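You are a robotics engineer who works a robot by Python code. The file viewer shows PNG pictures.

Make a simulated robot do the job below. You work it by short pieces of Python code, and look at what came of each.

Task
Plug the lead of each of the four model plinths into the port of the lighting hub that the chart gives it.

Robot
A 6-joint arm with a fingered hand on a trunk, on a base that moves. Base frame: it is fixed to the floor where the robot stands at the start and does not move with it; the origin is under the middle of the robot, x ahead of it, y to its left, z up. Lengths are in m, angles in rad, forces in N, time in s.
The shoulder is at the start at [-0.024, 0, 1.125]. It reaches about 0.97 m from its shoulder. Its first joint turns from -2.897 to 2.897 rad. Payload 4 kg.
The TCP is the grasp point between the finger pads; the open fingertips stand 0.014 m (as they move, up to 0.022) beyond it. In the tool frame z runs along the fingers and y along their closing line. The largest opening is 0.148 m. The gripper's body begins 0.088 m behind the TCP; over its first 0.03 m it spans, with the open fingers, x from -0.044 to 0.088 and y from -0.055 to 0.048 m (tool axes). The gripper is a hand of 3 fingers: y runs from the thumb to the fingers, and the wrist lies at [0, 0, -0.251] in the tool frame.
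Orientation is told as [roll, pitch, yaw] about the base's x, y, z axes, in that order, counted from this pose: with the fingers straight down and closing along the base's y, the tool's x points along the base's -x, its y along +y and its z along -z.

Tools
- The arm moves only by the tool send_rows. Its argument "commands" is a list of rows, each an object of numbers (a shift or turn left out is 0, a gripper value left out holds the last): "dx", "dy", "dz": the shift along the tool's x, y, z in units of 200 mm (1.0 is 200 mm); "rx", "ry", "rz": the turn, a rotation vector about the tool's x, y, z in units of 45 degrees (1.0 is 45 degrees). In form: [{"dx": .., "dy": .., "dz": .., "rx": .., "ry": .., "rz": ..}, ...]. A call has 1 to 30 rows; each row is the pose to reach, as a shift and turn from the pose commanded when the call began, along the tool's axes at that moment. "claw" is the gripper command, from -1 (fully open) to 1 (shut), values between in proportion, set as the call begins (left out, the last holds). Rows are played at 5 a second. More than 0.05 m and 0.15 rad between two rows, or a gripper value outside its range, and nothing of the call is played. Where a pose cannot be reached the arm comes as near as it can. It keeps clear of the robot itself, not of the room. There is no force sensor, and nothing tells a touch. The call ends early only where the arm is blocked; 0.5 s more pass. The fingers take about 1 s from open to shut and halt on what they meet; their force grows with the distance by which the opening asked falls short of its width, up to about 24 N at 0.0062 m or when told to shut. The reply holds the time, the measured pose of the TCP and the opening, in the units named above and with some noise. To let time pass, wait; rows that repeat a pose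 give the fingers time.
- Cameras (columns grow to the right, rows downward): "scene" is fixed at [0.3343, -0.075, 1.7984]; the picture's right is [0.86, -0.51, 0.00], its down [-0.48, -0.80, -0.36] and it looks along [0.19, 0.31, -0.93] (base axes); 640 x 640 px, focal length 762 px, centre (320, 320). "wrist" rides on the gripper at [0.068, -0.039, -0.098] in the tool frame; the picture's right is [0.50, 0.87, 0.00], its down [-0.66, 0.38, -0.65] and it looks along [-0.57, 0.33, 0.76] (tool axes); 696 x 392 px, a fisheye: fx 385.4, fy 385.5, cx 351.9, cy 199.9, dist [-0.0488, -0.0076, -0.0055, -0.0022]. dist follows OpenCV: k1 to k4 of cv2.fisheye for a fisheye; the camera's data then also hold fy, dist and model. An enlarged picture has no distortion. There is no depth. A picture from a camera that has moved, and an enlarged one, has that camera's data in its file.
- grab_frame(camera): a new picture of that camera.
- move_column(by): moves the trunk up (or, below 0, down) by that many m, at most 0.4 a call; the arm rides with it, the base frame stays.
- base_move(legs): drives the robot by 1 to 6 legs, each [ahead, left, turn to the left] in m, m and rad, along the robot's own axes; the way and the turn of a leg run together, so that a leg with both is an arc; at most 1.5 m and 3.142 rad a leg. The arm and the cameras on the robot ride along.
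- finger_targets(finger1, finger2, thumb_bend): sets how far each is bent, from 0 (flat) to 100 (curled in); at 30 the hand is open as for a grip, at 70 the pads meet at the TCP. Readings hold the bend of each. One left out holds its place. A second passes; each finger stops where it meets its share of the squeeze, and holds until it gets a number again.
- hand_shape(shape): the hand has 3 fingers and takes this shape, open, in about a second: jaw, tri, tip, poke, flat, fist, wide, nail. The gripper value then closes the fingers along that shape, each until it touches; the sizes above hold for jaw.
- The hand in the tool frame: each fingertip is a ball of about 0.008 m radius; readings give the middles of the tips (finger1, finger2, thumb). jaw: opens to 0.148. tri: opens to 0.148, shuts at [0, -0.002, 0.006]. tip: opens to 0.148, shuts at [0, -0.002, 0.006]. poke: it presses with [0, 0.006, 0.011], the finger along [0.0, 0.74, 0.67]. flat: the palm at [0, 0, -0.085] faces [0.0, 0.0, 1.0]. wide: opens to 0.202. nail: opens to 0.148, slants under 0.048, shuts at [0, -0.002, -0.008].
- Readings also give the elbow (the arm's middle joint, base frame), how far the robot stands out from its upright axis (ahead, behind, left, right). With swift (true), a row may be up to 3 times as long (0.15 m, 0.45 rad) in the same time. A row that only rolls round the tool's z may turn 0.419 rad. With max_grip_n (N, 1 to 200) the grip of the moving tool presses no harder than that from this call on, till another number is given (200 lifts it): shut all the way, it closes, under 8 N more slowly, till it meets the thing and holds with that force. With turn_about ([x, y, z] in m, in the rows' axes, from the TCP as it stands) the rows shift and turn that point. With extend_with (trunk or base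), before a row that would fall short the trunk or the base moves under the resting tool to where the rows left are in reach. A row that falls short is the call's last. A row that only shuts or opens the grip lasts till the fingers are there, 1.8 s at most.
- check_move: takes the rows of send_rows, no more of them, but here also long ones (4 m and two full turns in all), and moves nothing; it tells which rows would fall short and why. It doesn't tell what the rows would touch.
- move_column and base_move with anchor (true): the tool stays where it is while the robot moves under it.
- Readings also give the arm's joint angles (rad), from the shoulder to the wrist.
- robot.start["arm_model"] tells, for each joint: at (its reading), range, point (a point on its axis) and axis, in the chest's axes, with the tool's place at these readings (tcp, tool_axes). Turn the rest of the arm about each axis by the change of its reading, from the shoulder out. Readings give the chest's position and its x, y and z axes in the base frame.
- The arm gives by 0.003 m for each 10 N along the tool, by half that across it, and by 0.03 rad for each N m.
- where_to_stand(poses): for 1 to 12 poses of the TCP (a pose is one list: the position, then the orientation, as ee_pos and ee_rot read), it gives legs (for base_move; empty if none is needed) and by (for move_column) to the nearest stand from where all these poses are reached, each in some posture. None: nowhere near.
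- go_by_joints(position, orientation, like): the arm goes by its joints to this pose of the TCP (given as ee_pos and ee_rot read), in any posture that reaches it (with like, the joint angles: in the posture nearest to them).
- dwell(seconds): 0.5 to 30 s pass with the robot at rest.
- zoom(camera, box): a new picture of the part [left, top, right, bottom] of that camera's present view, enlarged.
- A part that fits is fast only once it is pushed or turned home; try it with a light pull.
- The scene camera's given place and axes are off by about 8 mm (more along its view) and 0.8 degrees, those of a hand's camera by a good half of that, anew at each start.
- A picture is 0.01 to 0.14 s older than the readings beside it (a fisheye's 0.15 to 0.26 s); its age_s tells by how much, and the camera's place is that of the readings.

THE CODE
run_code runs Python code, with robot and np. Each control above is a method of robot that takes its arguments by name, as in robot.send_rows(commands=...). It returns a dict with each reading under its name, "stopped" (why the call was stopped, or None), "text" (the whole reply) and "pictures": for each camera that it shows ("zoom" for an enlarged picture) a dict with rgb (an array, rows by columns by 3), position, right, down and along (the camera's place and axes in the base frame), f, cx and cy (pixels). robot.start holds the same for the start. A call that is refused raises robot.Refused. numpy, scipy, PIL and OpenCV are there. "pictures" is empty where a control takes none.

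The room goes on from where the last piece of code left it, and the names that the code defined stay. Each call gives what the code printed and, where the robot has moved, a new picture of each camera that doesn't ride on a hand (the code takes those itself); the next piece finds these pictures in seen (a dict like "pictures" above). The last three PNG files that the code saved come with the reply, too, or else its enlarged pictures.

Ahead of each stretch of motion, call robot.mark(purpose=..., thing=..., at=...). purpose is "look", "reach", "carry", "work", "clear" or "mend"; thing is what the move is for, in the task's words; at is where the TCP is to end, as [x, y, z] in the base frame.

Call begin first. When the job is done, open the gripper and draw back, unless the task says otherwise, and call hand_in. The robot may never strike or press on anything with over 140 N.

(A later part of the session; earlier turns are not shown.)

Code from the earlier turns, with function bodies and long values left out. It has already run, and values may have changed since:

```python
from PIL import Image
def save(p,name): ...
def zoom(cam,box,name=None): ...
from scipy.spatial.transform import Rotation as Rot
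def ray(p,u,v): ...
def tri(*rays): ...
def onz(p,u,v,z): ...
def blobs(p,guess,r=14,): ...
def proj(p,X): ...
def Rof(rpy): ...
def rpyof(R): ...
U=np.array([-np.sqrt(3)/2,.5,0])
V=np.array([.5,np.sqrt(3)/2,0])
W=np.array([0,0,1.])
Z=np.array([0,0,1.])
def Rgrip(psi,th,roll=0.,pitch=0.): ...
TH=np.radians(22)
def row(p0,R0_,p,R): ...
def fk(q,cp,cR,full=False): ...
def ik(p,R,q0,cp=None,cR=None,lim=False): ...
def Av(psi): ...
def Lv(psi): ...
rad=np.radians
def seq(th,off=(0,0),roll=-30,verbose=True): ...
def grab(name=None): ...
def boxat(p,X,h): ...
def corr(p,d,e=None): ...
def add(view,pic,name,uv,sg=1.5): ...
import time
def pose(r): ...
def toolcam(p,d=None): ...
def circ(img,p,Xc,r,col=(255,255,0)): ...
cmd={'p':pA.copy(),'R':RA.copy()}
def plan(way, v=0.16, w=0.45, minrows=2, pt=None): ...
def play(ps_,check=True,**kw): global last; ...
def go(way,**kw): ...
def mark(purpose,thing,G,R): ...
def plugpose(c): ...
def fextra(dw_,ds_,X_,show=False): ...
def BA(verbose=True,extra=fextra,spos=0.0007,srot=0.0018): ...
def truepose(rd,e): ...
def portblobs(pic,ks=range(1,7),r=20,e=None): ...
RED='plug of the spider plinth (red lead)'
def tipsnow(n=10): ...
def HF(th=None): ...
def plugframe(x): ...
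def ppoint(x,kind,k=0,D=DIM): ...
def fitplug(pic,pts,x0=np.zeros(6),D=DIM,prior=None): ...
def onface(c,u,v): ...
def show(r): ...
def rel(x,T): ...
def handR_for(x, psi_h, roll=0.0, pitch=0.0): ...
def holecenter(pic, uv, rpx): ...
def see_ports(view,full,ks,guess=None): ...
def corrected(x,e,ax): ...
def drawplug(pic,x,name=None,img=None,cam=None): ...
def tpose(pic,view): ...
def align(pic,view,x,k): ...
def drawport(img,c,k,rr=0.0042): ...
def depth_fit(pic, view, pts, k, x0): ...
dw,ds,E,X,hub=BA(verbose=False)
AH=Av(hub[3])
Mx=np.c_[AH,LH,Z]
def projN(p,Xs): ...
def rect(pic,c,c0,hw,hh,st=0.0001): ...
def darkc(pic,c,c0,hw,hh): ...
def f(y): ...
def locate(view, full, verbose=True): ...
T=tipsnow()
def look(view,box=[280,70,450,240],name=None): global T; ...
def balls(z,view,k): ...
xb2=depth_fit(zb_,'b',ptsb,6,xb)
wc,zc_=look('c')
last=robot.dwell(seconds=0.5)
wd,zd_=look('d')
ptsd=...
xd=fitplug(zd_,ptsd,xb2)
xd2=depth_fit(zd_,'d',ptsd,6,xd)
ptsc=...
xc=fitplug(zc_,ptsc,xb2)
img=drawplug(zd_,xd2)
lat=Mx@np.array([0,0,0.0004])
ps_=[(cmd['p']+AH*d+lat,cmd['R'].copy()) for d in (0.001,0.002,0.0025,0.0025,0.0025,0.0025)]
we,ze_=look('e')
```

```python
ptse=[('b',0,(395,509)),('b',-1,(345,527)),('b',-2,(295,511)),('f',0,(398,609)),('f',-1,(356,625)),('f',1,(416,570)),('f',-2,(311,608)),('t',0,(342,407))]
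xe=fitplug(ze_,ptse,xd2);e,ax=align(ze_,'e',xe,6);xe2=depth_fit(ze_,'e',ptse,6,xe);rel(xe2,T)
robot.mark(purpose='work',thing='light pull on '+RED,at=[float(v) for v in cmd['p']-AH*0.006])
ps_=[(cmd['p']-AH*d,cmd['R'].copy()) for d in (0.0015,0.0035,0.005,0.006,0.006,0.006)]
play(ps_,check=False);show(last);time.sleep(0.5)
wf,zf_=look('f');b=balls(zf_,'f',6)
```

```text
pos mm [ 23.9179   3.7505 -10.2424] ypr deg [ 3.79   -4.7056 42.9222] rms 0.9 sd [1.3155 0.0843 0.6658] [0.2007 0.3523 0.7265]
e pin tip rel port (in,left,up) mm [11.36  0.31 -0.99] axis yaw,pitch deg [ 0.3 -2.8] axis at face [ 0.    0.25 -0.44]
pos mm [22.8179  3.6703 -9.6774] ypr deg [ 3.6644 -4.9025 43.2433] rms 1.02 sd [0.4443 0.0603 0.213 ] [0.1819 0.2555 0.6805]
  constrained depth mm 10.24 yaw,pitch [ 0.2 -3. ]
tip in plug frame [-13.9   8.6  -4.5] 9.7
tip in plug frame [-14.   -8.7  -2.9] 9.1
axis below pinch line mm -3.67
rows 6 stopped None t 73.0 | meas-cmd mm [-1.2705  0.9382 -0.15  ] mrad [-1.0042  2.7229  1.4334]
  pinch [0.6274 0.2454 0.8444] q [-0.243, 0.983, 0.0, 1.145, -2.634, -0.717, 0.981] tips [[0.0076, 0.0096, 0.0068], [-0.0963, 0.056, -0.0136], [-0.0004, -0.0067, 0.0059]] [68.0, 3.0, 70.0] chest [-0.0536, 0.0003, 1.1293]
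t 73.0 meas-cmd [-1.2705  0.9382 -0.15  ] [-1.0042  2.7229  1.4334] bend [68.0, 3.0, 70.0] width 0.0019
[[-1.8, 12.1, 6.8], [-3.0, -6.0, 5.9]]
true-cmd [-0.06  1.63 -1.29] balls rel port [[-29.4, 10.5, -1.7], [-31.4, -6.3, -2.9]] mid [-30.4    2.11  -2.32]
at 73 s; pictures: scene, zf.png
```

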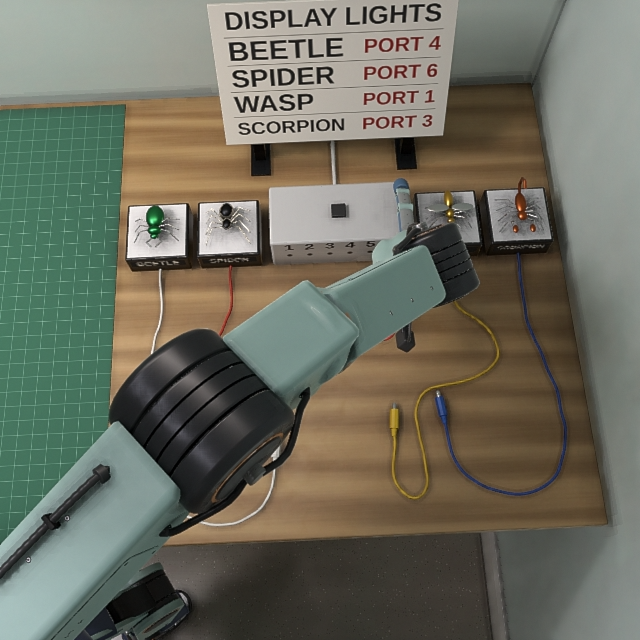

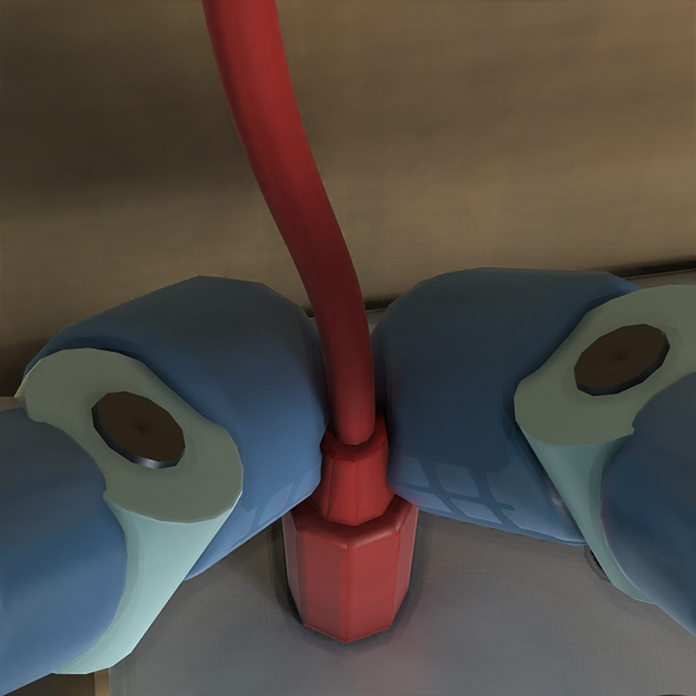

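```python
YEL='plug of the wasp plinth (yellow lead)'
PPr=-0.0052*U+0.006*W
G,psi=plugpose('yel');print(G,np.degrees(psi))
b0=cmd['p']+cmd['R']@PPr
robot.mark(purpose='clear',thing=RED,at=[float(v) for v in cmd['p']+Z*0.025-AH*0.02])
last=robot.finger_targets(finger1=65.2,thumb_bend=65.2);show(last)
Rg=Rgrip(psi,TH);Gr=G-Av(psi)*0.0138
pre=Gr-Av(psi)*0.010+Z*0.022
Rm=Rot.from_rotvec(Rot.from_matrix(Rg@cmd['R'].T).as_rotvec()*0.5).as_matrix()@cmd['R']
ps_=plan([(b0+Z*0.020-AH*0.008,cmd['R'].copy()),((b0+pre)/2+Z*0.03,Rm),(pre,Rg)],v=0.12,pt=PPr);ps_+=[ps_[-1]]*2
robot.mark(purpose='reach',thing=YEL,at=[float(v) for v in Gr+Z*0.002-Rg@PPr])
play(ps_);show(last);time.sleep(0.3)
wg,zg_=look('g',[275,50,435,210])
zs_=zoom('scene',[190,180,420,330],'zs.png')
```

```text
[0.5249 0.0783 0.8064] 56.77606576244606
t 74.0 meas-cmd [-1.1705  0.1382 -0.75  ] [-1.4679  1.4193  1.1409] bend [65.0, 3.0, 64.0] width 0.0155
[[-7.1, 14.1, 5.6], [-8.1, -15.6, 5.1]]
rows 16 stopped None t 77.3 | meas-cmd mm [-0.0193 -1.0546 -0.5559] mrad [-2.1808 -2.7807  0.9259]
  pinch [0.5076 0.0508 0.8398] q [0.038, 0.668, 0.0, 1.871, -2.213, -0.421, 0.215] tips [[0.0136, 0.0077, 0.0059], [-0.0963, 0.056, -0.0136], [-0.0003, -0.0188, 0.0063]] [65.0, 3.0, 64.0] chest [-0.0538, 0.0003, 1.1293]
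t 77.3 meas-cmd [-0.0193 -1.0546 -0.5559] [-2.1808 -2.7807  0.9259] bend [65.0, 3.0, 64.0] width 0.0148
[[-7.9, 13.5, 5.9], [-9.1, -16.4, 6.3]]
at 77 s; pictures: scene, zg.png, zs.png
```

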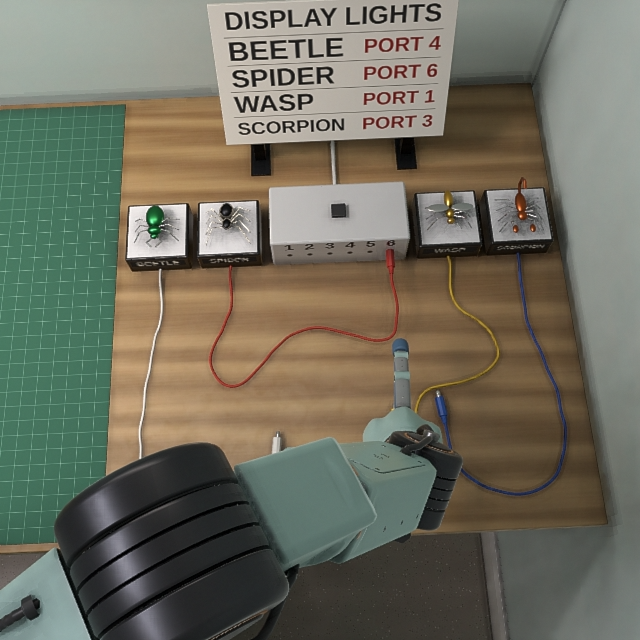

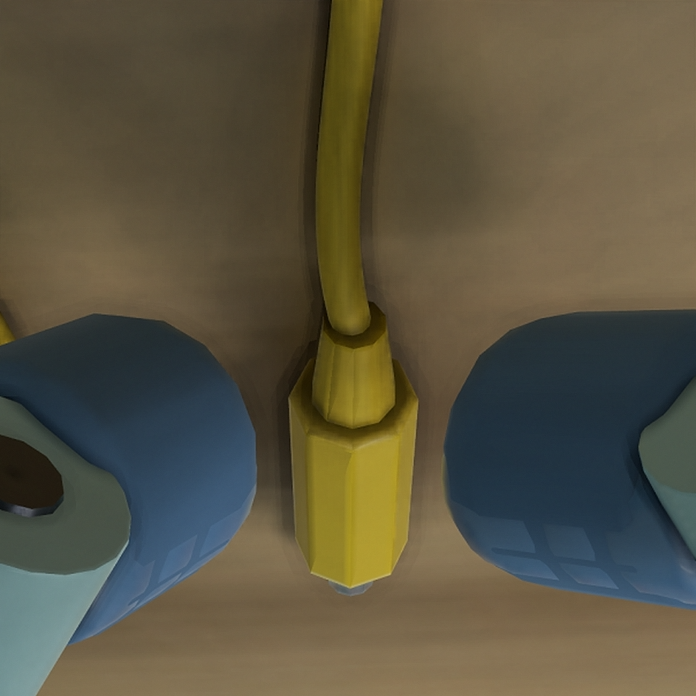

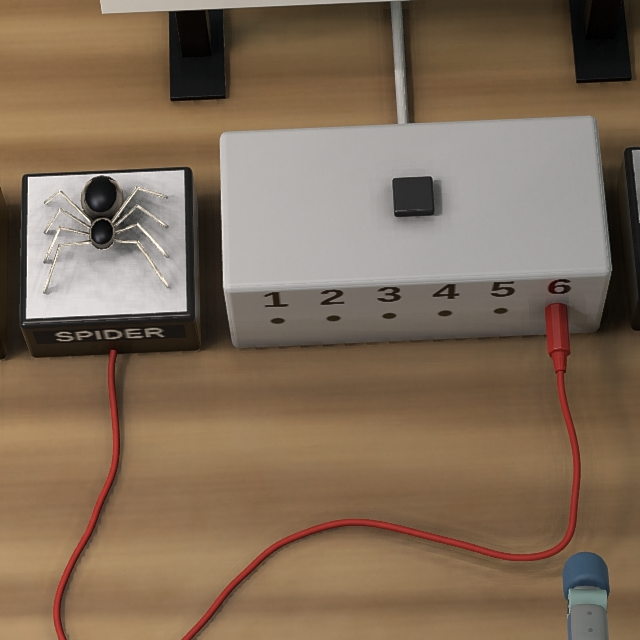

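```python
ptsg=[('b',0,(351,452)),('b',-1,(306,435)),('b',1,(398,441)),('b',-2,(289,399)),('b',2,(418,402)),('f',0,(349,587)),('f',-1,(310,571)),('f',1,(390,574)),('f',-2,(296,540)),('f',2,(407,541)),('t',0,(352,323))]
xg=fitplug(zg_,ptsg,np.array([.027,0,-.033,0,0,0]))
def tablefit(z,view,pts,x0):
    p,R=tpose(z,view)
    def pr(x):
        o,Rp=plugframe(x);return [(R@Rp[:,0])[2]/0.003]
    x=fitplug(z,pts,x0,prior=pr);o,Rp=plugframe(x);a=R@Rp[:,0]
    print('world',p+R@o,np.degrees(np.arctan2(a[1],a[0])),'true-cmd',(p-cmd['p'])*1e3);return x
xg=tablefit(zg_,'g',ptsg,xg)
def descend(x,thing,purpose='reach',s=-0.0140,up=0.0020):
    o,Rp=plugframe(x);a=cmd['R']@Rp[:,0];ps=np.arctan2(a[1],a[0]);Rn=Rgrip(ps,TH)
    tg=cmd['p']+cmd['R']@(o+Rp[:,0]*s)+Z*up
    b0=cmd['p']+cmd['R']@PPr;print('descend by',(tg-b0)@np.c_[Av(ps),Lv(ps),Z]*1e3)
    robot.mark(purpose=purpose,thing=thing,at=[float(v) for v in tg-Rn@PPr])
    ps_=plan([(tg+Z*0.008-Av(ps)*0.001,Rn),(tg,Rn)],v=0.04,pt=PPr);ps_+=[ps_[-1]]*2
    play(ps_,max_grip_n=14);show(last);time.sleep(0.3)
descend(xg,YEL,up=0.0026)
wh,zh_=look('h',[285,90,425,230])
```

```text
pos mm [ 32.1908   0.2292 -33.1747] ypr deg [-0.0763  0.0008 -2.0016] rms 1.32 sd [1.0333 0.0512 0.6847] [0.1889 0.3846 0.5881]
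pos mm [ 31.8842   0.2273 -32.9732] ypr deg [-0.0747 -0.1388 -2.0013] rms 1.3 sd [0.7577 0.0509 0.5055] [0.1884 0.2138 0.5861]
world [0.5252 0.0786 0.8068] 56.99612026458342 true-cmd [ 0.1881 -0.1497 -0.7137]
descend by [ 10.0433   0.2587 -18.4076]
rows 6 stopped None t 79.0 | meas-cmd mm [-0.9197 -0.7892  2.5517] mrad [-4.3483 -7.091   0.9181]
  pinch [0.512  0.0596 0.8245] q [0.019, 0.712, 0.0, 1.845, -2.18, -0.398, 0.194] tips [[0.0148, 0.0078, 0.0066], [-0.0963, 0.056, -0.0136], [0.0005, -0.0168, 0.0072]] [65.0, 3.0, 66.0] chest [-0.0543, 0.0001, 1.1295]
t 79.0 meas-cmd [-0.9197 -0.7892  2.5517] [-4.3483 -7.091   0.9181] bend [65.0, 3.0, 66.0] width 0.0144
[[-8.9, 14.2, 6.6], [-8.8, -14.3, 7.2]]
at 79 s; pictures: scene, zh.png
```

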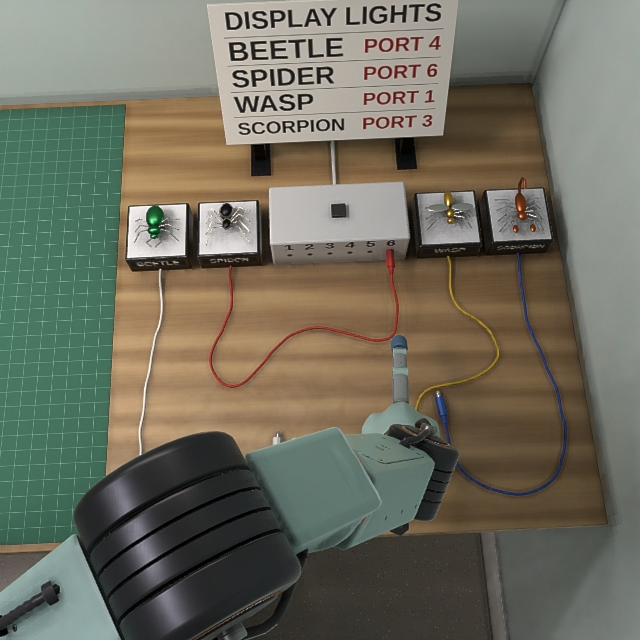

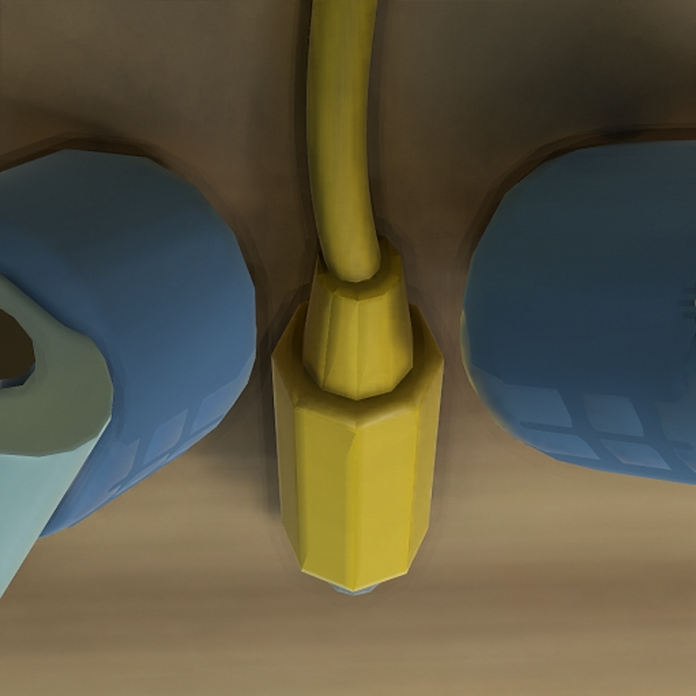

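```python
ptsh=[('b',0,(355,428)),('b',-1,(295,406)),('b',1,(416,412)),('b',-2,(272,360)),('b',2,(444,362)),('f',0,(354,590)),('f',-1,(301,571)),('f',1,(407,572)),('f',-2,(283,529)),('f',2,(428,529)),('t',0,(359,267))]
xh=tablefit(zh_,'h',ptsh,np.array([.022,0,-.016,0,0,0]));rel(xh,T)
last=robot.finger_targets(finger1=70,thumb_bend=70);show(last);time.sleep(1.0)
T=tipsnow();print(T@np.c_[U,V,W]*1e3)
zi_=zoom('wrist',[285,90,425,230],'zi.png')
```

```text
pos mm [ 23.1774   0.357  -17.0513] ypr deg [-0.0133  0.3656 -1.3846] rms 1.82 sd [0.6014 0.0386 0.3491] [0.1435 0.1864 0.436 ]
world [0.5252 0.0791 0.8063] 56.91786067360073 true-cmd [-0.131  -0.8531  1.3776]
tip in plug frame [-19.   14.2   3.8] 14.7
tip in plug frame [-18.2 -14.8   3.1] 15.1
axis below pinch line mm 3.46
t 80.3 meas-cmd [-0.9197 -0.5892  2.3517] [-2.6335 -6.2955  1.5712] bend [69.0, 3.0, 70.0] width 0.0009
[[-3.6, 7.4, 6.6], [-6.0, -8.6, 8.1]]
[[ -3.7393   8.0716   6.9539]
 [110.9185   0.7397 -12.9434]
 [ -5.2033  -8.4799   7.9802]]
at 80 s; pictures: scene, zi.png
```

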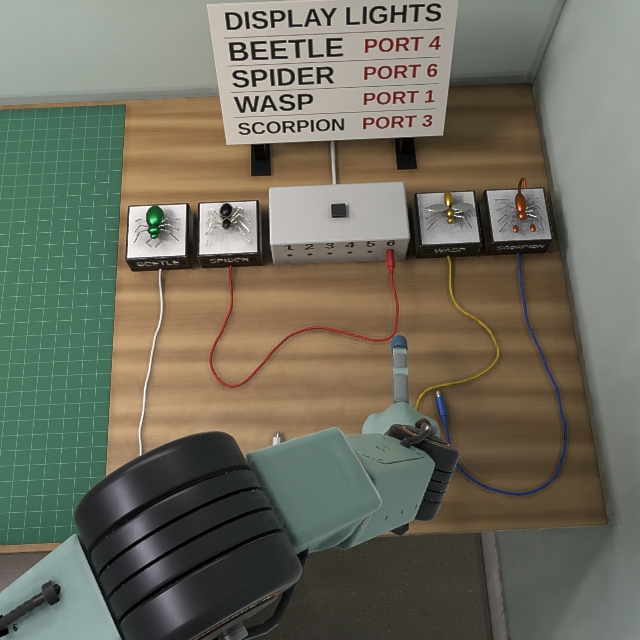

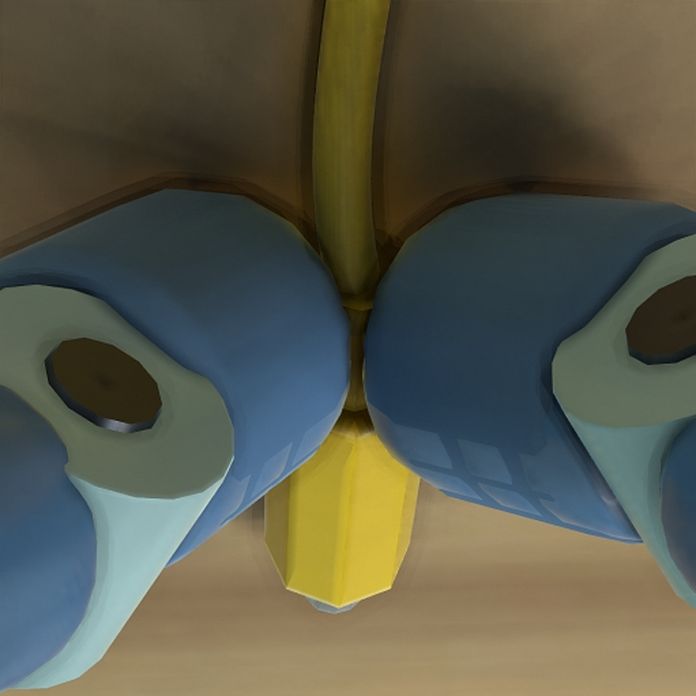

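```python
robot.mark(purpose='carry',thing=YEL,at=[float(v) for v in cmd['p']+Z*0.018])
ps_=plan([(cmd['p']+cmd['R']@PPr+Z*0.018,cmd['R'].copy())],v=0.035,pt=PPr);ps_+=[ps_[-1]]*2
play(ps_,check=False);show(last);time.sleep(0.5)
wj,zj_=look('j',[285,90,425,230]);save(wj,'wj.png')
```

```text
rows 6 stopped None t 81.6 | meas-cmd mm [-0.5197  1.0108 -0.5483] mrad [-0.4782 -4.1958  4.5521]
  pinch [0.5124 0.0614 0.8394] q [0.021, 0.677, 0.0, 1.852, -2.231, -0.417, 0.248] tips [[0.0072, 0.0047, 0.0061], [-0.0963, 0.056, -0.0136], [0.0003, -0.0087, 0.0064]] [70.0, 3.0, 70.0] chest [-0.0538, 0.0003, 1.1295]
t 81.6 meas-cmd [-0.5197  1.0108 -0.5483] [-0.4782 -4.1958  4.5521] bend [70.0, 3.0, 70.0] width 0.0002
[[-3.9, 7.7, 6.1], [-4.6, -7.4, 6.4]]
at 82 s; pictures: scene, zj.png, wj.png
```

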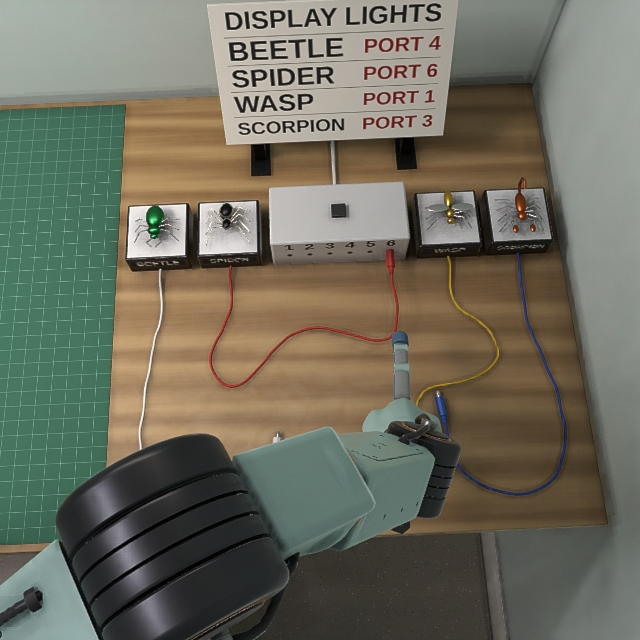

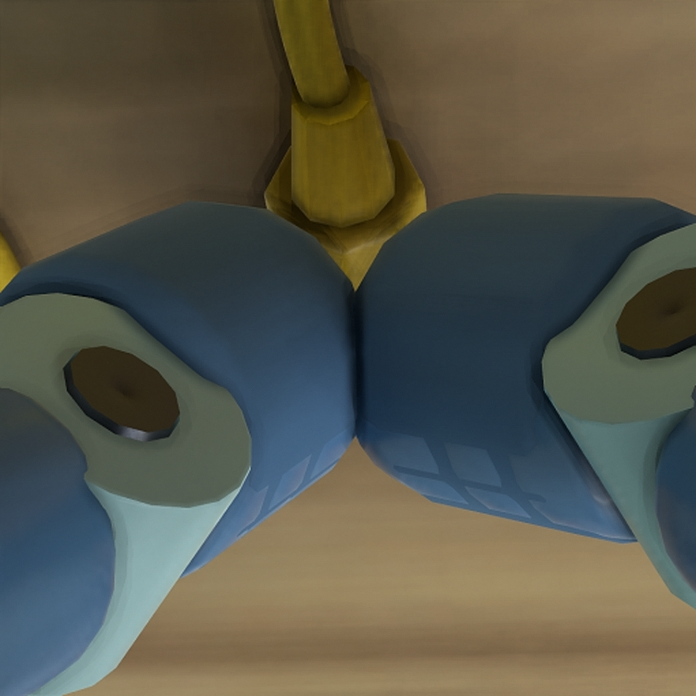

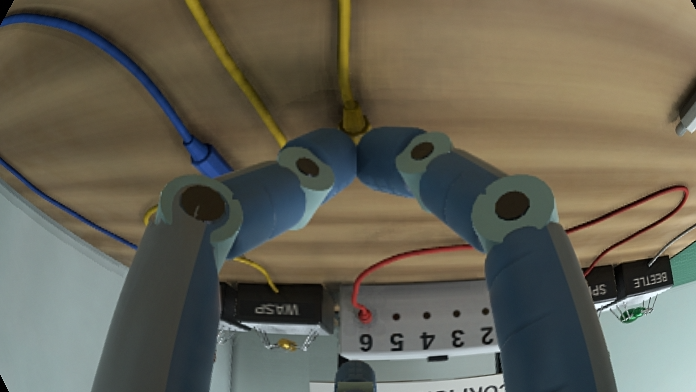

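```python
robot.mark(purpose='mend',thing=YEL,at=[float(v) for v in cmd['p']+Av(psi)*0.013-Z*0.018])
last=robot.finger_targets(finger1=64.3,thumb_bend=64.3);show(last);time.sleep(1.0)
wk,zk_=look('k',[275,60,435,220])
```

```text
t 82.5 meas-cmd [-0.5197  1.0108 -0.6483] [-0.4782 -4.1958  4.5521] bend [65.0, 3.0, 64.0] width 0.0166
[[-8.1, 15.2, 5.8], [-9.4, -15.9, 6.0]]
at 83 s; pictures: scene, zk.png
```

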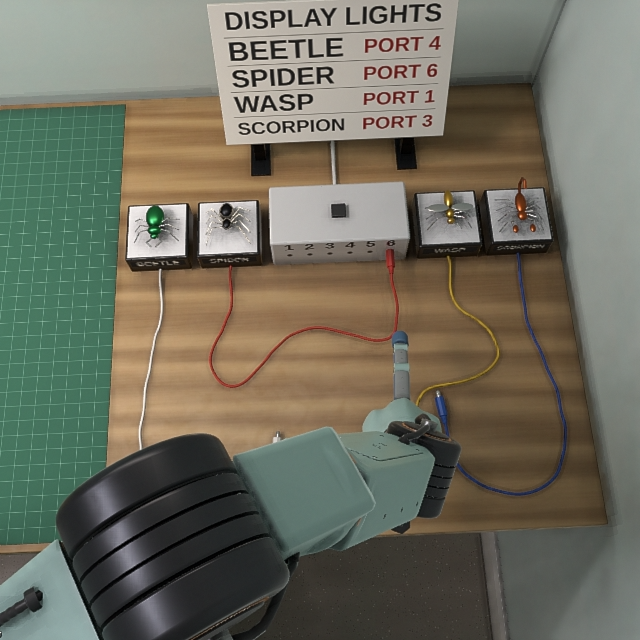

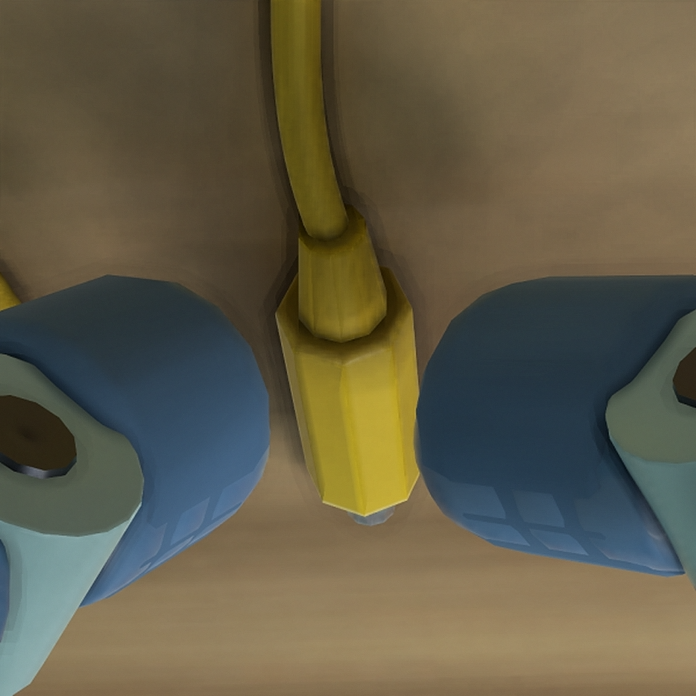

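```python
ptsk=[('b',0,(344,362)),('b',-1,(295,350)),('b',1,(393,346)),('b',-2,(276,315)),('b',2,(412,308)),('f',0,(364,515)),('f',-1,(324,502)),('f',1,(406,500)),('t',0,(332,228))]
xk=tablefit(zk_,'k',ptsk,np.array([.023,0,-.033,0.08,0,0]))
PPb=-0.007*U+0.0065*W
def descend(x,thing,purpose='reach',s=-0.0015,up=0.0010,grip=21):
    o,Rp=plugframe(x);a=cmd['R']@Rp[:,0];ps=np.arctan2(a[1],a[0]);Rn=Rgrip(ps,TH,rad(-3))
    tg=cmd['p']+cmd['R']@(o+Rp[:,0]*s)+Z*up
    b0=cmd['p']+cmd['R']@PPb;print('descend by',(tg-b0)@np.c_[Av(ps),Lv(ps),Z]*1e3)
    robot.mark(purpose=purpose,thing=thing,at=[float(v) for v in tg-Rn@PPb])
    ps_=plan([(tg+Z*0.012-Av(ps)*0.001,Rn),(tg,Rn)],v=0.035,w=0.2,pt=PPb);ps_+=[ps_[-1]]*2
    play(ps_,max_grip_n=grip);show(last);time.sleep(0.3)
descend(xk,YEL,'mend')
wl,zl_=look('l',[285,70,425,210])
```

```text
pos mm [ 24.2705   0.1315 -32.0845] ypr deg [ 4.8142  0.165  -0.344 ] rms 1.34 sd [0.6894 0.0629 0.4871] [0.2291 0.227  0.7126]
world [0.526  0.0807 0.8066] 61.82263489491206 true-cmd [-0.2217 -0.0303 -1.3325]
descend by [ 16.3594  -1.3721 -18.0193]
rows 8 stopped None t 84.6 | meas-cmd mm [-0.7377 -1.4046  1.4828] mrad [-0.3636 -2.857  -1.3815]
  pinch [0.521  0.0728 0.8234] q [-0.012, 0.721, 0.0, 1.827, -2.178, -0.375, 0.133] tips [[0.0161, 0.0097, 0.0058], [-0.0963, 0.056, -0.0136], [0.0002, -0.0185, 0.006]] [65.0, 3.0, 64.0] chest [-0.0541, 0.0003, 1.1295]
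t 84.6 meas-cmd [-0.7377 -1.4046  1.4828] [-0.3636 -2.857  -1.3815] bend [65.0, 3.0, 64.0] width 0.0178
[[-9.1, 16.5, 5.8], [-9.4, -15.9, 6.0]]
at 85 s; pictures: scene, zl.png
```

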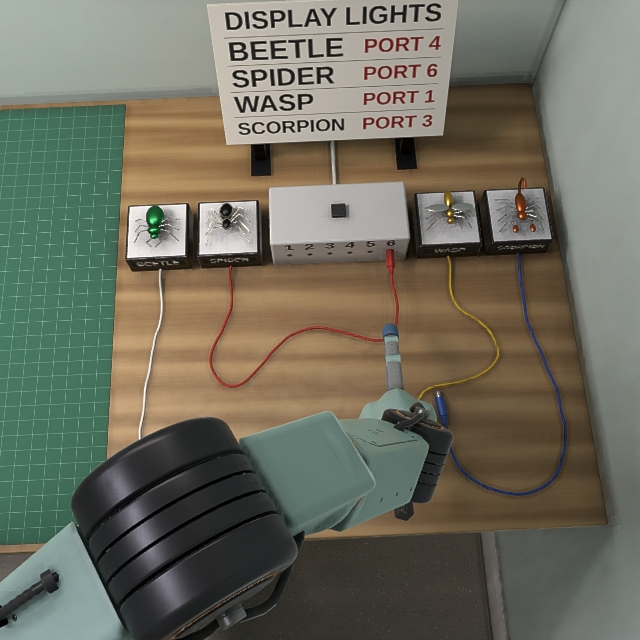

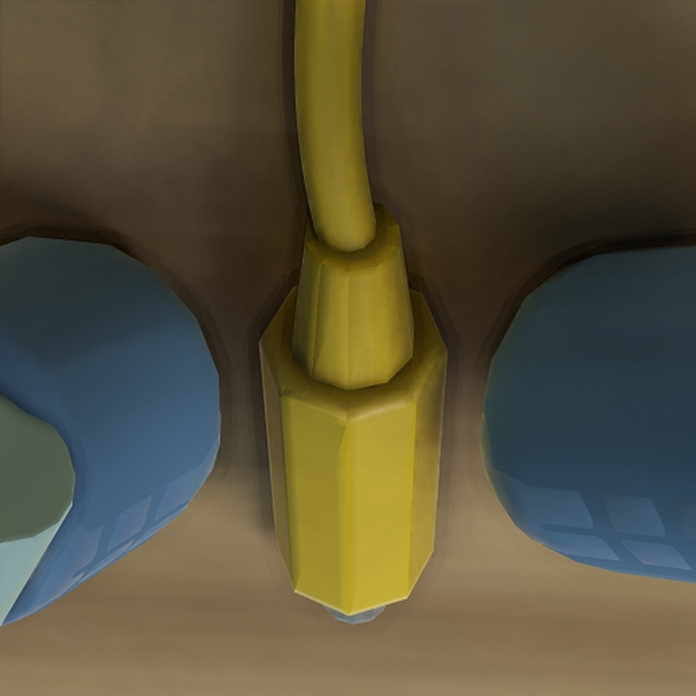

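```python
ptsl=[('b',0,(348,421)),('b',-1,(282,397)),('b',1,(415,403)),('b',-2,(260,344)),('b',2,(447,349)),('f',0,(351,614)),('f',-1,(295,592)),('f',1,(408,597)),('f',-2,(275,545)),('f',2,(433,552)),('t',0,(352,236))]
xl=tablefit(zl_,'l',ptsl,np.array([.008,0,-.016,0,0,0]));rel(xl,T)
last=robot.finger_targets(finger1=70,thumb_bend=70);show(last);time.sleep(1.0)
T=tipsnow();print(T@np.c_[U,V,W]*1e3);rel(xl,T)
zm_=zoom('wrist',[285,70,425,210],'zm.png')
```

```text
pos mm [  8.7878   0.0568 -16.2964] ypr deg [ 0.5253  0.4133 -3.1079] rms 1.21 sd [0.4687 0.0354 0.3076] [0.1315 0.1847 0.4082]
world [0.5257 0.0807 0.8066] 62.0035391445308 true-cmd [-0.973  -0.7591  0.9703]
tip in plug frame [-4.3 17.   3.1] 17.3
tip in plug frame [ -5.2 -16.1   2.8] 16.4
axis below pinch line mm 2.95
t 85.9 meas-cmd [-1.1377 -2.1046  2.4828] [-1.1704 -3.3323 -1.7327] bend [65.0, 3.0, 70.0] width 0.0044
[[-6.4, 14.1, 8.1], [-2.8, -4.3, 3.1]]
[[ -6.8487  14.5494   7.8773]
 [111.009    0.8208 -13.0661]
 [ -2.6603  -4.0156   3.9227]]
tip in plug frame [-1.6 14.5  2. ] 14.6
tip in plug frame [ 0.6 -4.1  7.2] 8.3
axis below pinch line mm 5.87
at 86 s; pictures: scene, zm.png
```

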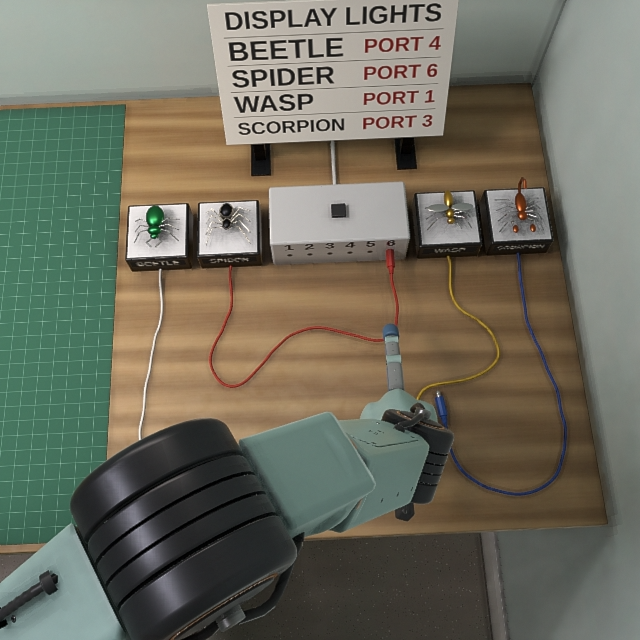

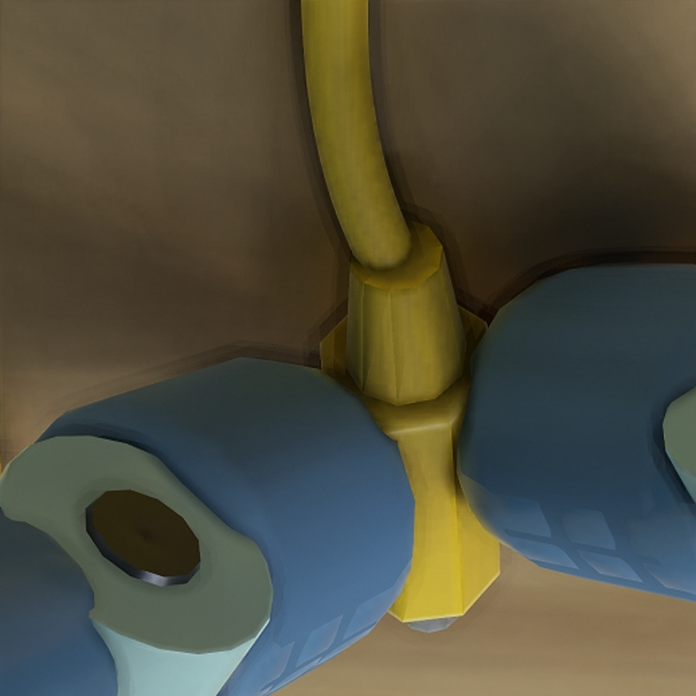

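```python
robot.mark(purpose='mend',thing=YEL,at=[float(v) for v in cmd['p']+Z*0.0018])
last=robot.finger_targets(finger1=64.6,thumb_bend=64.6);show(last)
d=Z*0.0017+Lv(rad(62))*0.0015+Av(rad(62))*0.001
play([(cmd['p']+d*f,cmd['R'].copy()) for f in (0.6,1.0,1.0,1.0)],check=False,max_grip_n=8);show(last);time.sleep(0.5)
wn,zn_=look('n',[285,70,425,210]);p,R=tpose(zn_,'n');print('true-cmd',(p-cmd['p'])*1e3,'ball z',[(p+R@t)[2] for t in (T[0],T[2])])
```

```text
t 87.3 meas-cmd [ 0.7623 -1.3046  1.8828] [-0.3636 -2.857  -1.3815] bend [65.0, 3.0, 64.0] width 0.016
[[-6.5, 15.8, 6.2], [-9.1, -14.7, 5.1]]
rows 4 stopped None t 88.6 | meas-cmd mm [-0.0828 -1.8918 -0.2172] mrad [-1.1704 -3.3323 -1.7327]
  pinch [0.5208 0.0739 0.8234] q [-0.014, 0.717, 0.0, 1.831, -2.176, -0.374, 0.131] tips [[0.013, 0.0114, 0.0073], [-0.0963, 0.056, -0.0136], [0.0005, -0.0173, 0.0051]] [64.0, 3.0, 64.0] chest [-0.054, 0.0002, 1.1295]
t 88.6 meas-cmd [-0.0828 -1.8918 -0.2172] [-1.1704 -3.3323 -1.7327] bend [64.0, 3.0, 64.0] width 0.0177
[[-5.6, 16.4, 7.3], [-9.1, -14.7, 5.1]]
true-cmd [ 0.2329 -1.0774  0.5548] ball z [np.float64(0.8103599039695901), np.float64(0.8127370051989216)]
at 89 s; pictures: scene, zn.png
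```

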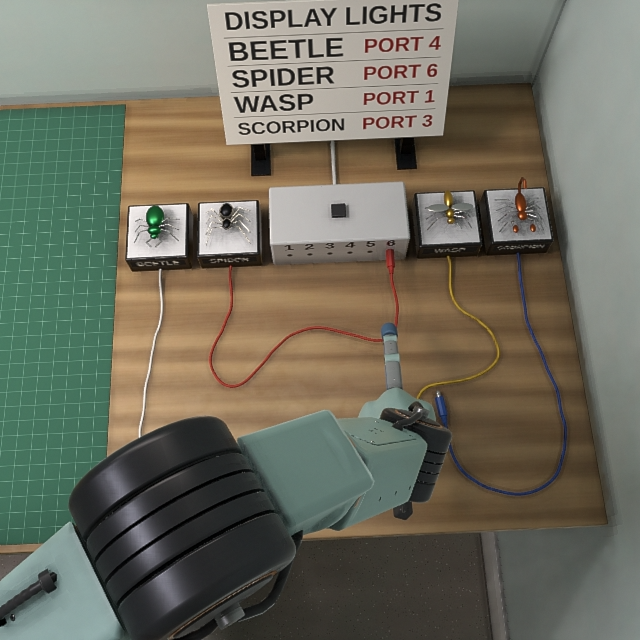

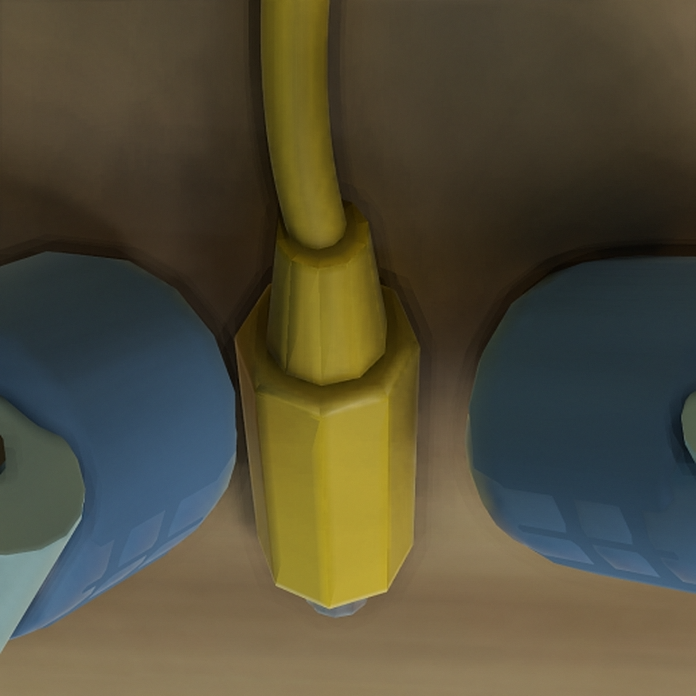

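```python
ptsn=[('b',0,(323,415)),('b',-1,(257,390)),('b',1,(388,398)),('b',-2,(236,338)),('b',2,(420,346)),('f',0,(331,607)),('f',-1,(275,584)),('f',1,(388,591)),('f',-2,(256,537)),('f',2,(413,546)),('t',0,(323,233))]
xn=tablefit(zn_,'n',ptsn,xl);T=tipsnow();print(T@np.c_[U,V,W]*1e3);rel(xn,T)
img=zn_['rgb'].copy();tc=toolcam(zn_)
for t in (T[0],T[2]): circ(img,tc,t,0.008)
Image.fromarray(img).save('ov.png')
```

```text
pos mm [  9.895   -1.4863 -17.5003] ypr deg [ 0.8396  0.3662 -3.9135] rms 1.29 sd [0.4778 0.0361 0.3157] [0.1333 0.1862 0.4136]
world [0.528  0.0822 0.8068] 62.362459689931 true-cmd [ 0.2329 -1.0774  0.5548]
[[ -5.4048  17.1071   6.912 ]
 [111.0803   0.7735 -13.1426]
 [ -9.1069 -15.2771   4.8707]]
tip in plug frame [-1.6 18.6  4.7] 19.2
tip in plug frame [ -6.3 -13.7   5.2] 14.7
axis below pinch line mm 4.96
at 89 s; pictures: scene, ov.png
```

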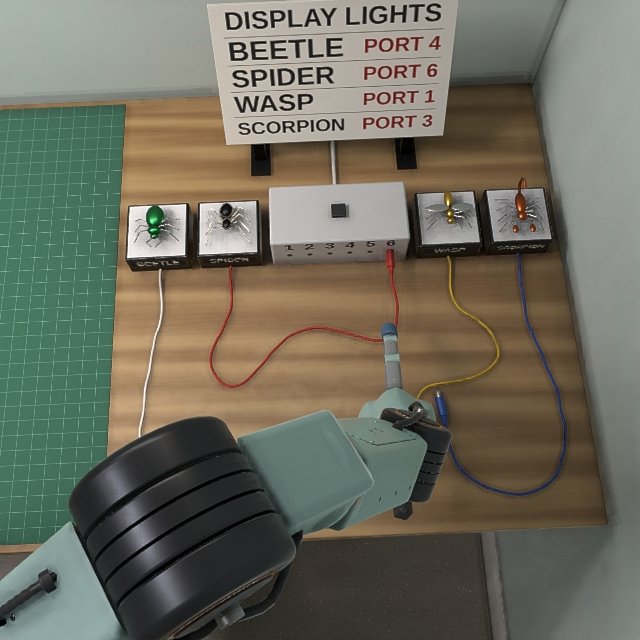

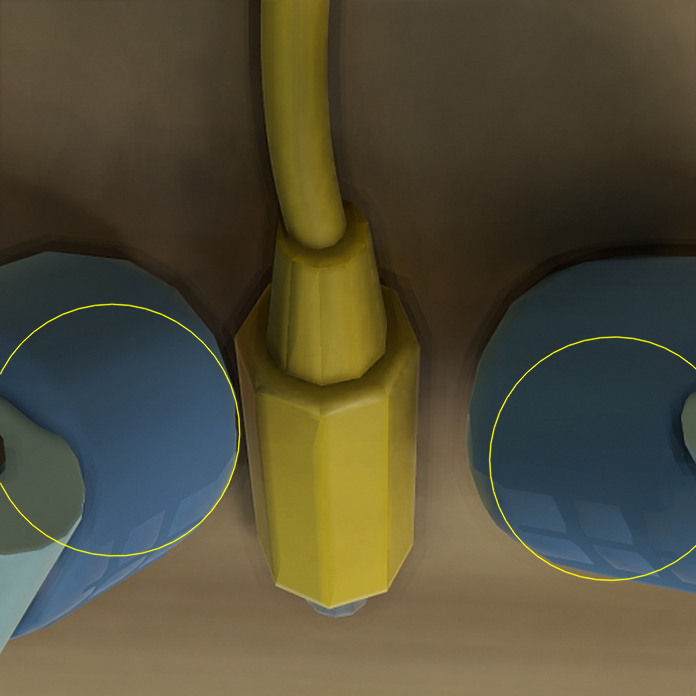

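```python
d=-Z*0.0019-Lv(rad(62))*0.0015
Rn=Rot.from_rotvec(Av(rad(62))*rad(1.0)).as_matrix()@cmd['R']
b0=cmd['p']+cmd['R']@PPb
ps_=plan([(b0+d,Rn)],v=0.01,pt=PPb);play(ps_,check=False)
last=robot.finger_targets(finger1=68,thumb_bend=68);show(last);time.sleep(1.0)
T=tipsnow();print(T@np.c_[U,V,W]*1e3)
wo,zo_=look('o',[285,70,425,210])
```

```text
rows 2 stopped None t 89.3 | meas-cmd mm [-2.2403  0.8832 -0.0232] mrad [2.068  0.7057 1.5364]
  pinch [0.5202 0.0758 0.8217] q [-0.01, 0.724, 0.0, 1.815, -2.213, -0.4, 0.171] tips [[0.0128, 0.0111, 0.0065], [-0.0963, 0.056, -0.0136], [0.0005, -0.0173, 0.0051]] [65.0, 3.0, 64.0] chest [-0.0544, 0.0003, 1.1295]
t 90.4 meas-cmd [-2.2403  1.1832 -0.0232] [1.256  0.2325 1.1947] bend [65.0, 3.0, 68.0] width 0.0106
[[-6.8, 14.1, 6.3], [-5.6, -9.3, 5.4]]
[[ -6.4025  15.492    5.9205]
 [110.9998   0.7216 -13.1236]
 [ -6.1486 -10.1146   5.9083]]
at 91 s; pictures: scene, zo.png
```

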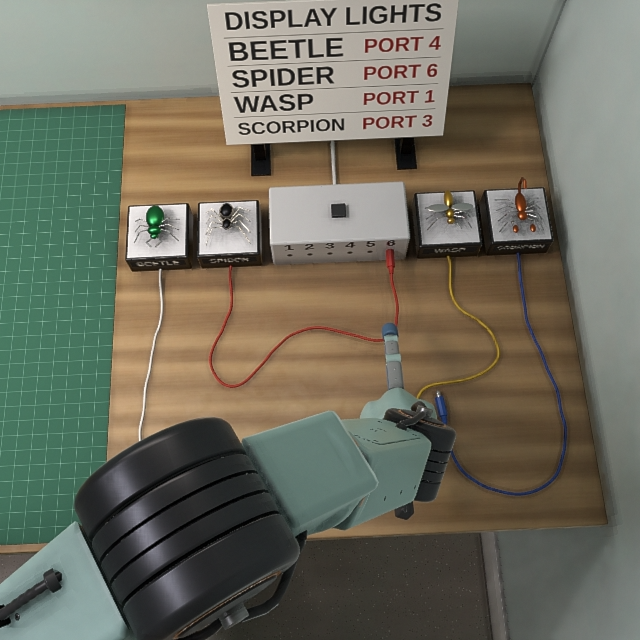

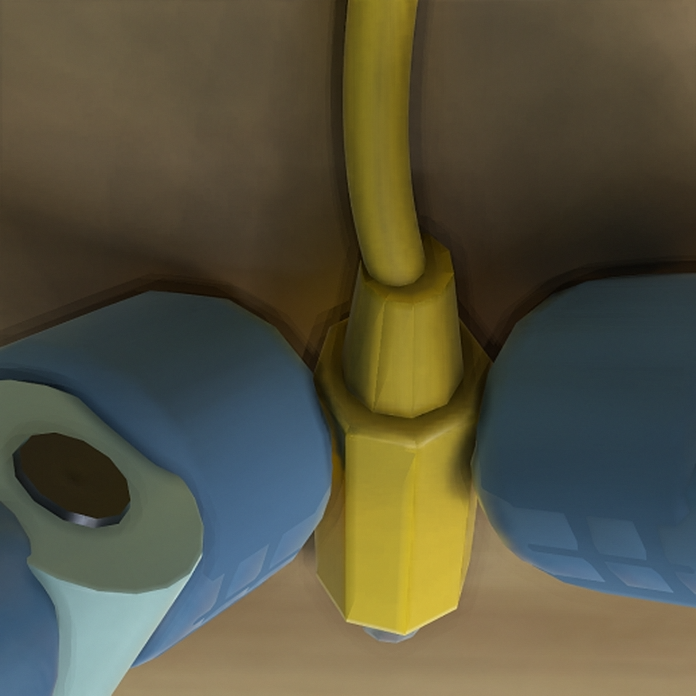

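```python
ptso=[('b',0,(414,448)),('b',-1,(346,434)),('b',1,(473,418)),('b',-2,(314,384)),('f',0,(405,634)),('f',-1,(346,621)),('f',1,(457,607)),('f',-2,(316,574)),('t',0,(407,269))]
xo=fitplug(zo_,ptso,xn);rel(xo,T)
robot.mark(purpose='carry',thing=YEL,at=[float(v) for v in cmd['p']+Z*0.016])
ps_=[(cmd['p']+Z*d,cmd['R'].copy()) for d in (0.0,0.001,0.004,0.009,0.014,0.016,0.016,0.016)]
play(ps_,check=False);show(last);time.sleep(0.5)
wp,zp_=look('p',[285,70,425,210])
```

```text
pos mm [ 13.0442   3.2273 -17.0893] ypr deg [0.133  1.011  7.3511] rms 1.19 sd [0.7622 0.0507 0.4755] [0.1523 0.3324 0.5356]
tip in plug frame [-6.2 12.3  4.9] 13.2
tip in plug frame [ -6.1 -13.3   5. ] 14.2
axis below pinch line mm 4.94
rows 8 stopped None t 92.2 | meas-cmd mm [0.8597 0.1832 0.1768] mrad [ 2.571  -0.1611 -0.4625]
  pinch [0.5233 0.0751 0.8379] q [-0.01, 0.695, 0.0, 1.817, -2.26, -0.414, 0.223] tips [[0.0179, 0.0086, 0.0071], [-0.0963, 0.056, -0.0136], [0.0007, -0.0116, 0.0062]] [64.0, 3.0, 67.0] chest [-0.0538, 0.0003, 1.1295]
t 92.2 meas-cmd [0.8597 0.1832 0.1768] [ 2.571  -0.1611 -0.4625] bend [64.0, 3.0, 67.0] width 0.0117
[[-11.2, 16.4, 7.1], [-6.4, -9.7, 6.2]]
at 92 s; pictures: scene, zp.png
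```

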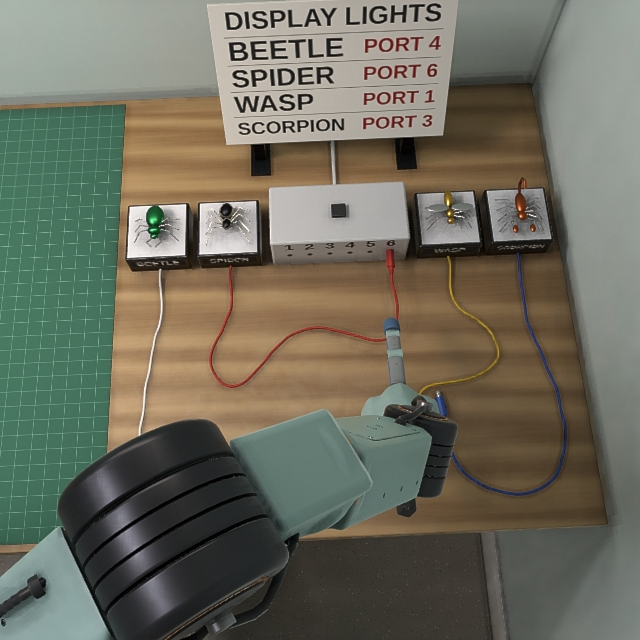

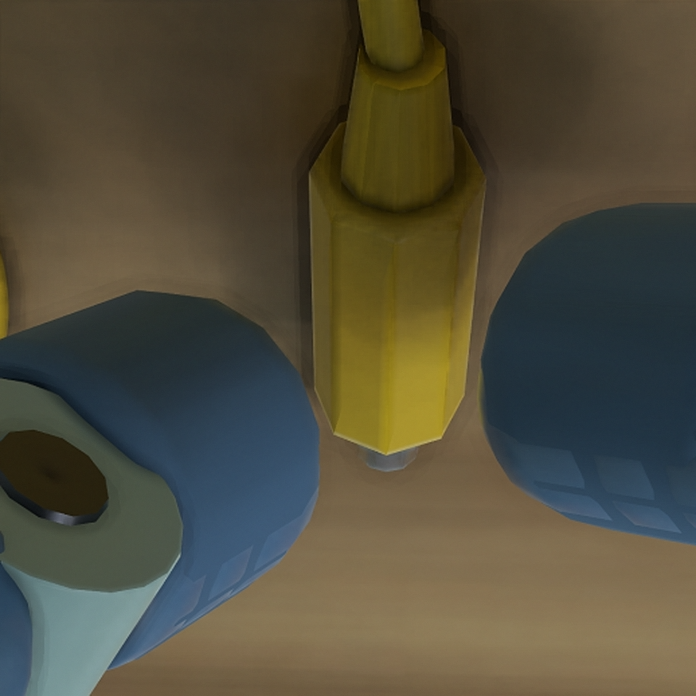

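```python
ptsp=[('b',0,(395,240)),('b',-1,(334,224)),('b',1,(459,227)),('b',-2,(309,174)),('b',2,(486,178)),('f',0,(386,454)),('f',-1,(334,433)),('f',1,(441,437)),('f',-2,(315,390)),('f',2,(464,394)),('t',0,(402,59))]
xp=tablefit(zp_,'p',ptsp,np.array([.01,0.003,-.033,0,0,0]))
def descend(x,thing,purpose='reach',s=-0.001,up=0.0044,grip=8):
    o,Rp=plugframe(x);a=cmd['R']@Rp[:,0];ps=np.arctan2(a[1],a[0]);Rn=Rgrip(ps,TH,rad(-2.5))
    tg=cmd['p']+cmd['R']@(o+Rp[:,0]*s)+Z*up
    b0=cmd['p']+cmd['R']@PPb;print('descend by',(tg-b0)@np.c_[Av(ps),Lv(ps),Z]*1e3)
    robot.mark(purpose=purpose,thing=thing,at=[float(v) for v in tg-Rn@PPb])
    ps_=plan([(tg+Z*0.009-Av(ps)*0.0005,Rn),(tg,Rn)],v=0.03,w=0.2,pt=PPb);ps_+=[ps_[-1]]*2
    play(ps_,max_grip_n=grip);show(last);time.sleep(0.3)
robot.mark(purpose='mend',thing=YEL,at=[float(v) for v in cmd['p']-Z*0.016])
last=robot.finger_targets(finger1=64.6,thumb_bend=64.6);show(last)
descend(xp,YEL,'mend')
wq,zq_=look('q',[285,70,425,210])
```

```text
pos mm [  9.4723   3.0322 -30.8829] ypr deg [-0.0497  0.1634 -2.1608] rms 1.27 sd [0.4566 0.041  0.3621] [0.1394 0.1987 0.4493]
world [0.5252 0.085  0.8066] 61.56162614179876 true-cmd [-0.1926  0.8612 -0.1609]
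t 93.1 meas-cmd [0.9597 0.1832 0.1768] [ 0.9464 -1.1056 -1.147 ] bend [64.0, 3.0, 64.0] width 0.0175
[[-8.7, 16.3, 5.8], [-9.6, -16.5, 5.9]]
descend by [  2.1089   2.411  -13.5115]
rows 6 stopped None t 94.4 | meas-cmd mm [-0.7652  0.2453  0.7907] mrad [0.0057 0.257  0.8702]
  pinch [0.5205 0.0782 0.825 ] q [-0.021, 0.717, 0.0, 1.822, -2.199, -0.384, 0.162] tips [[0.0157, 0.0097, 0.0058], [-0.0963, 0.056, -0.0136], [0.0001, -0.0191, 0.0059]] [64.0, 3.0, 64.0] chest [-0.0539, 0.0003, 1.1295]
t 94.4 meas-cmd [-0.7652  0.2453  0.7907] [0.0057 0.257  0.8702] bend [64.0, 3.0, 64.0] width 0.0178
[[-8.7, 16.3, 5.8], [-9.6, -16.5, 5.9]]
at 94 s; pictures: scene, zq.png
```

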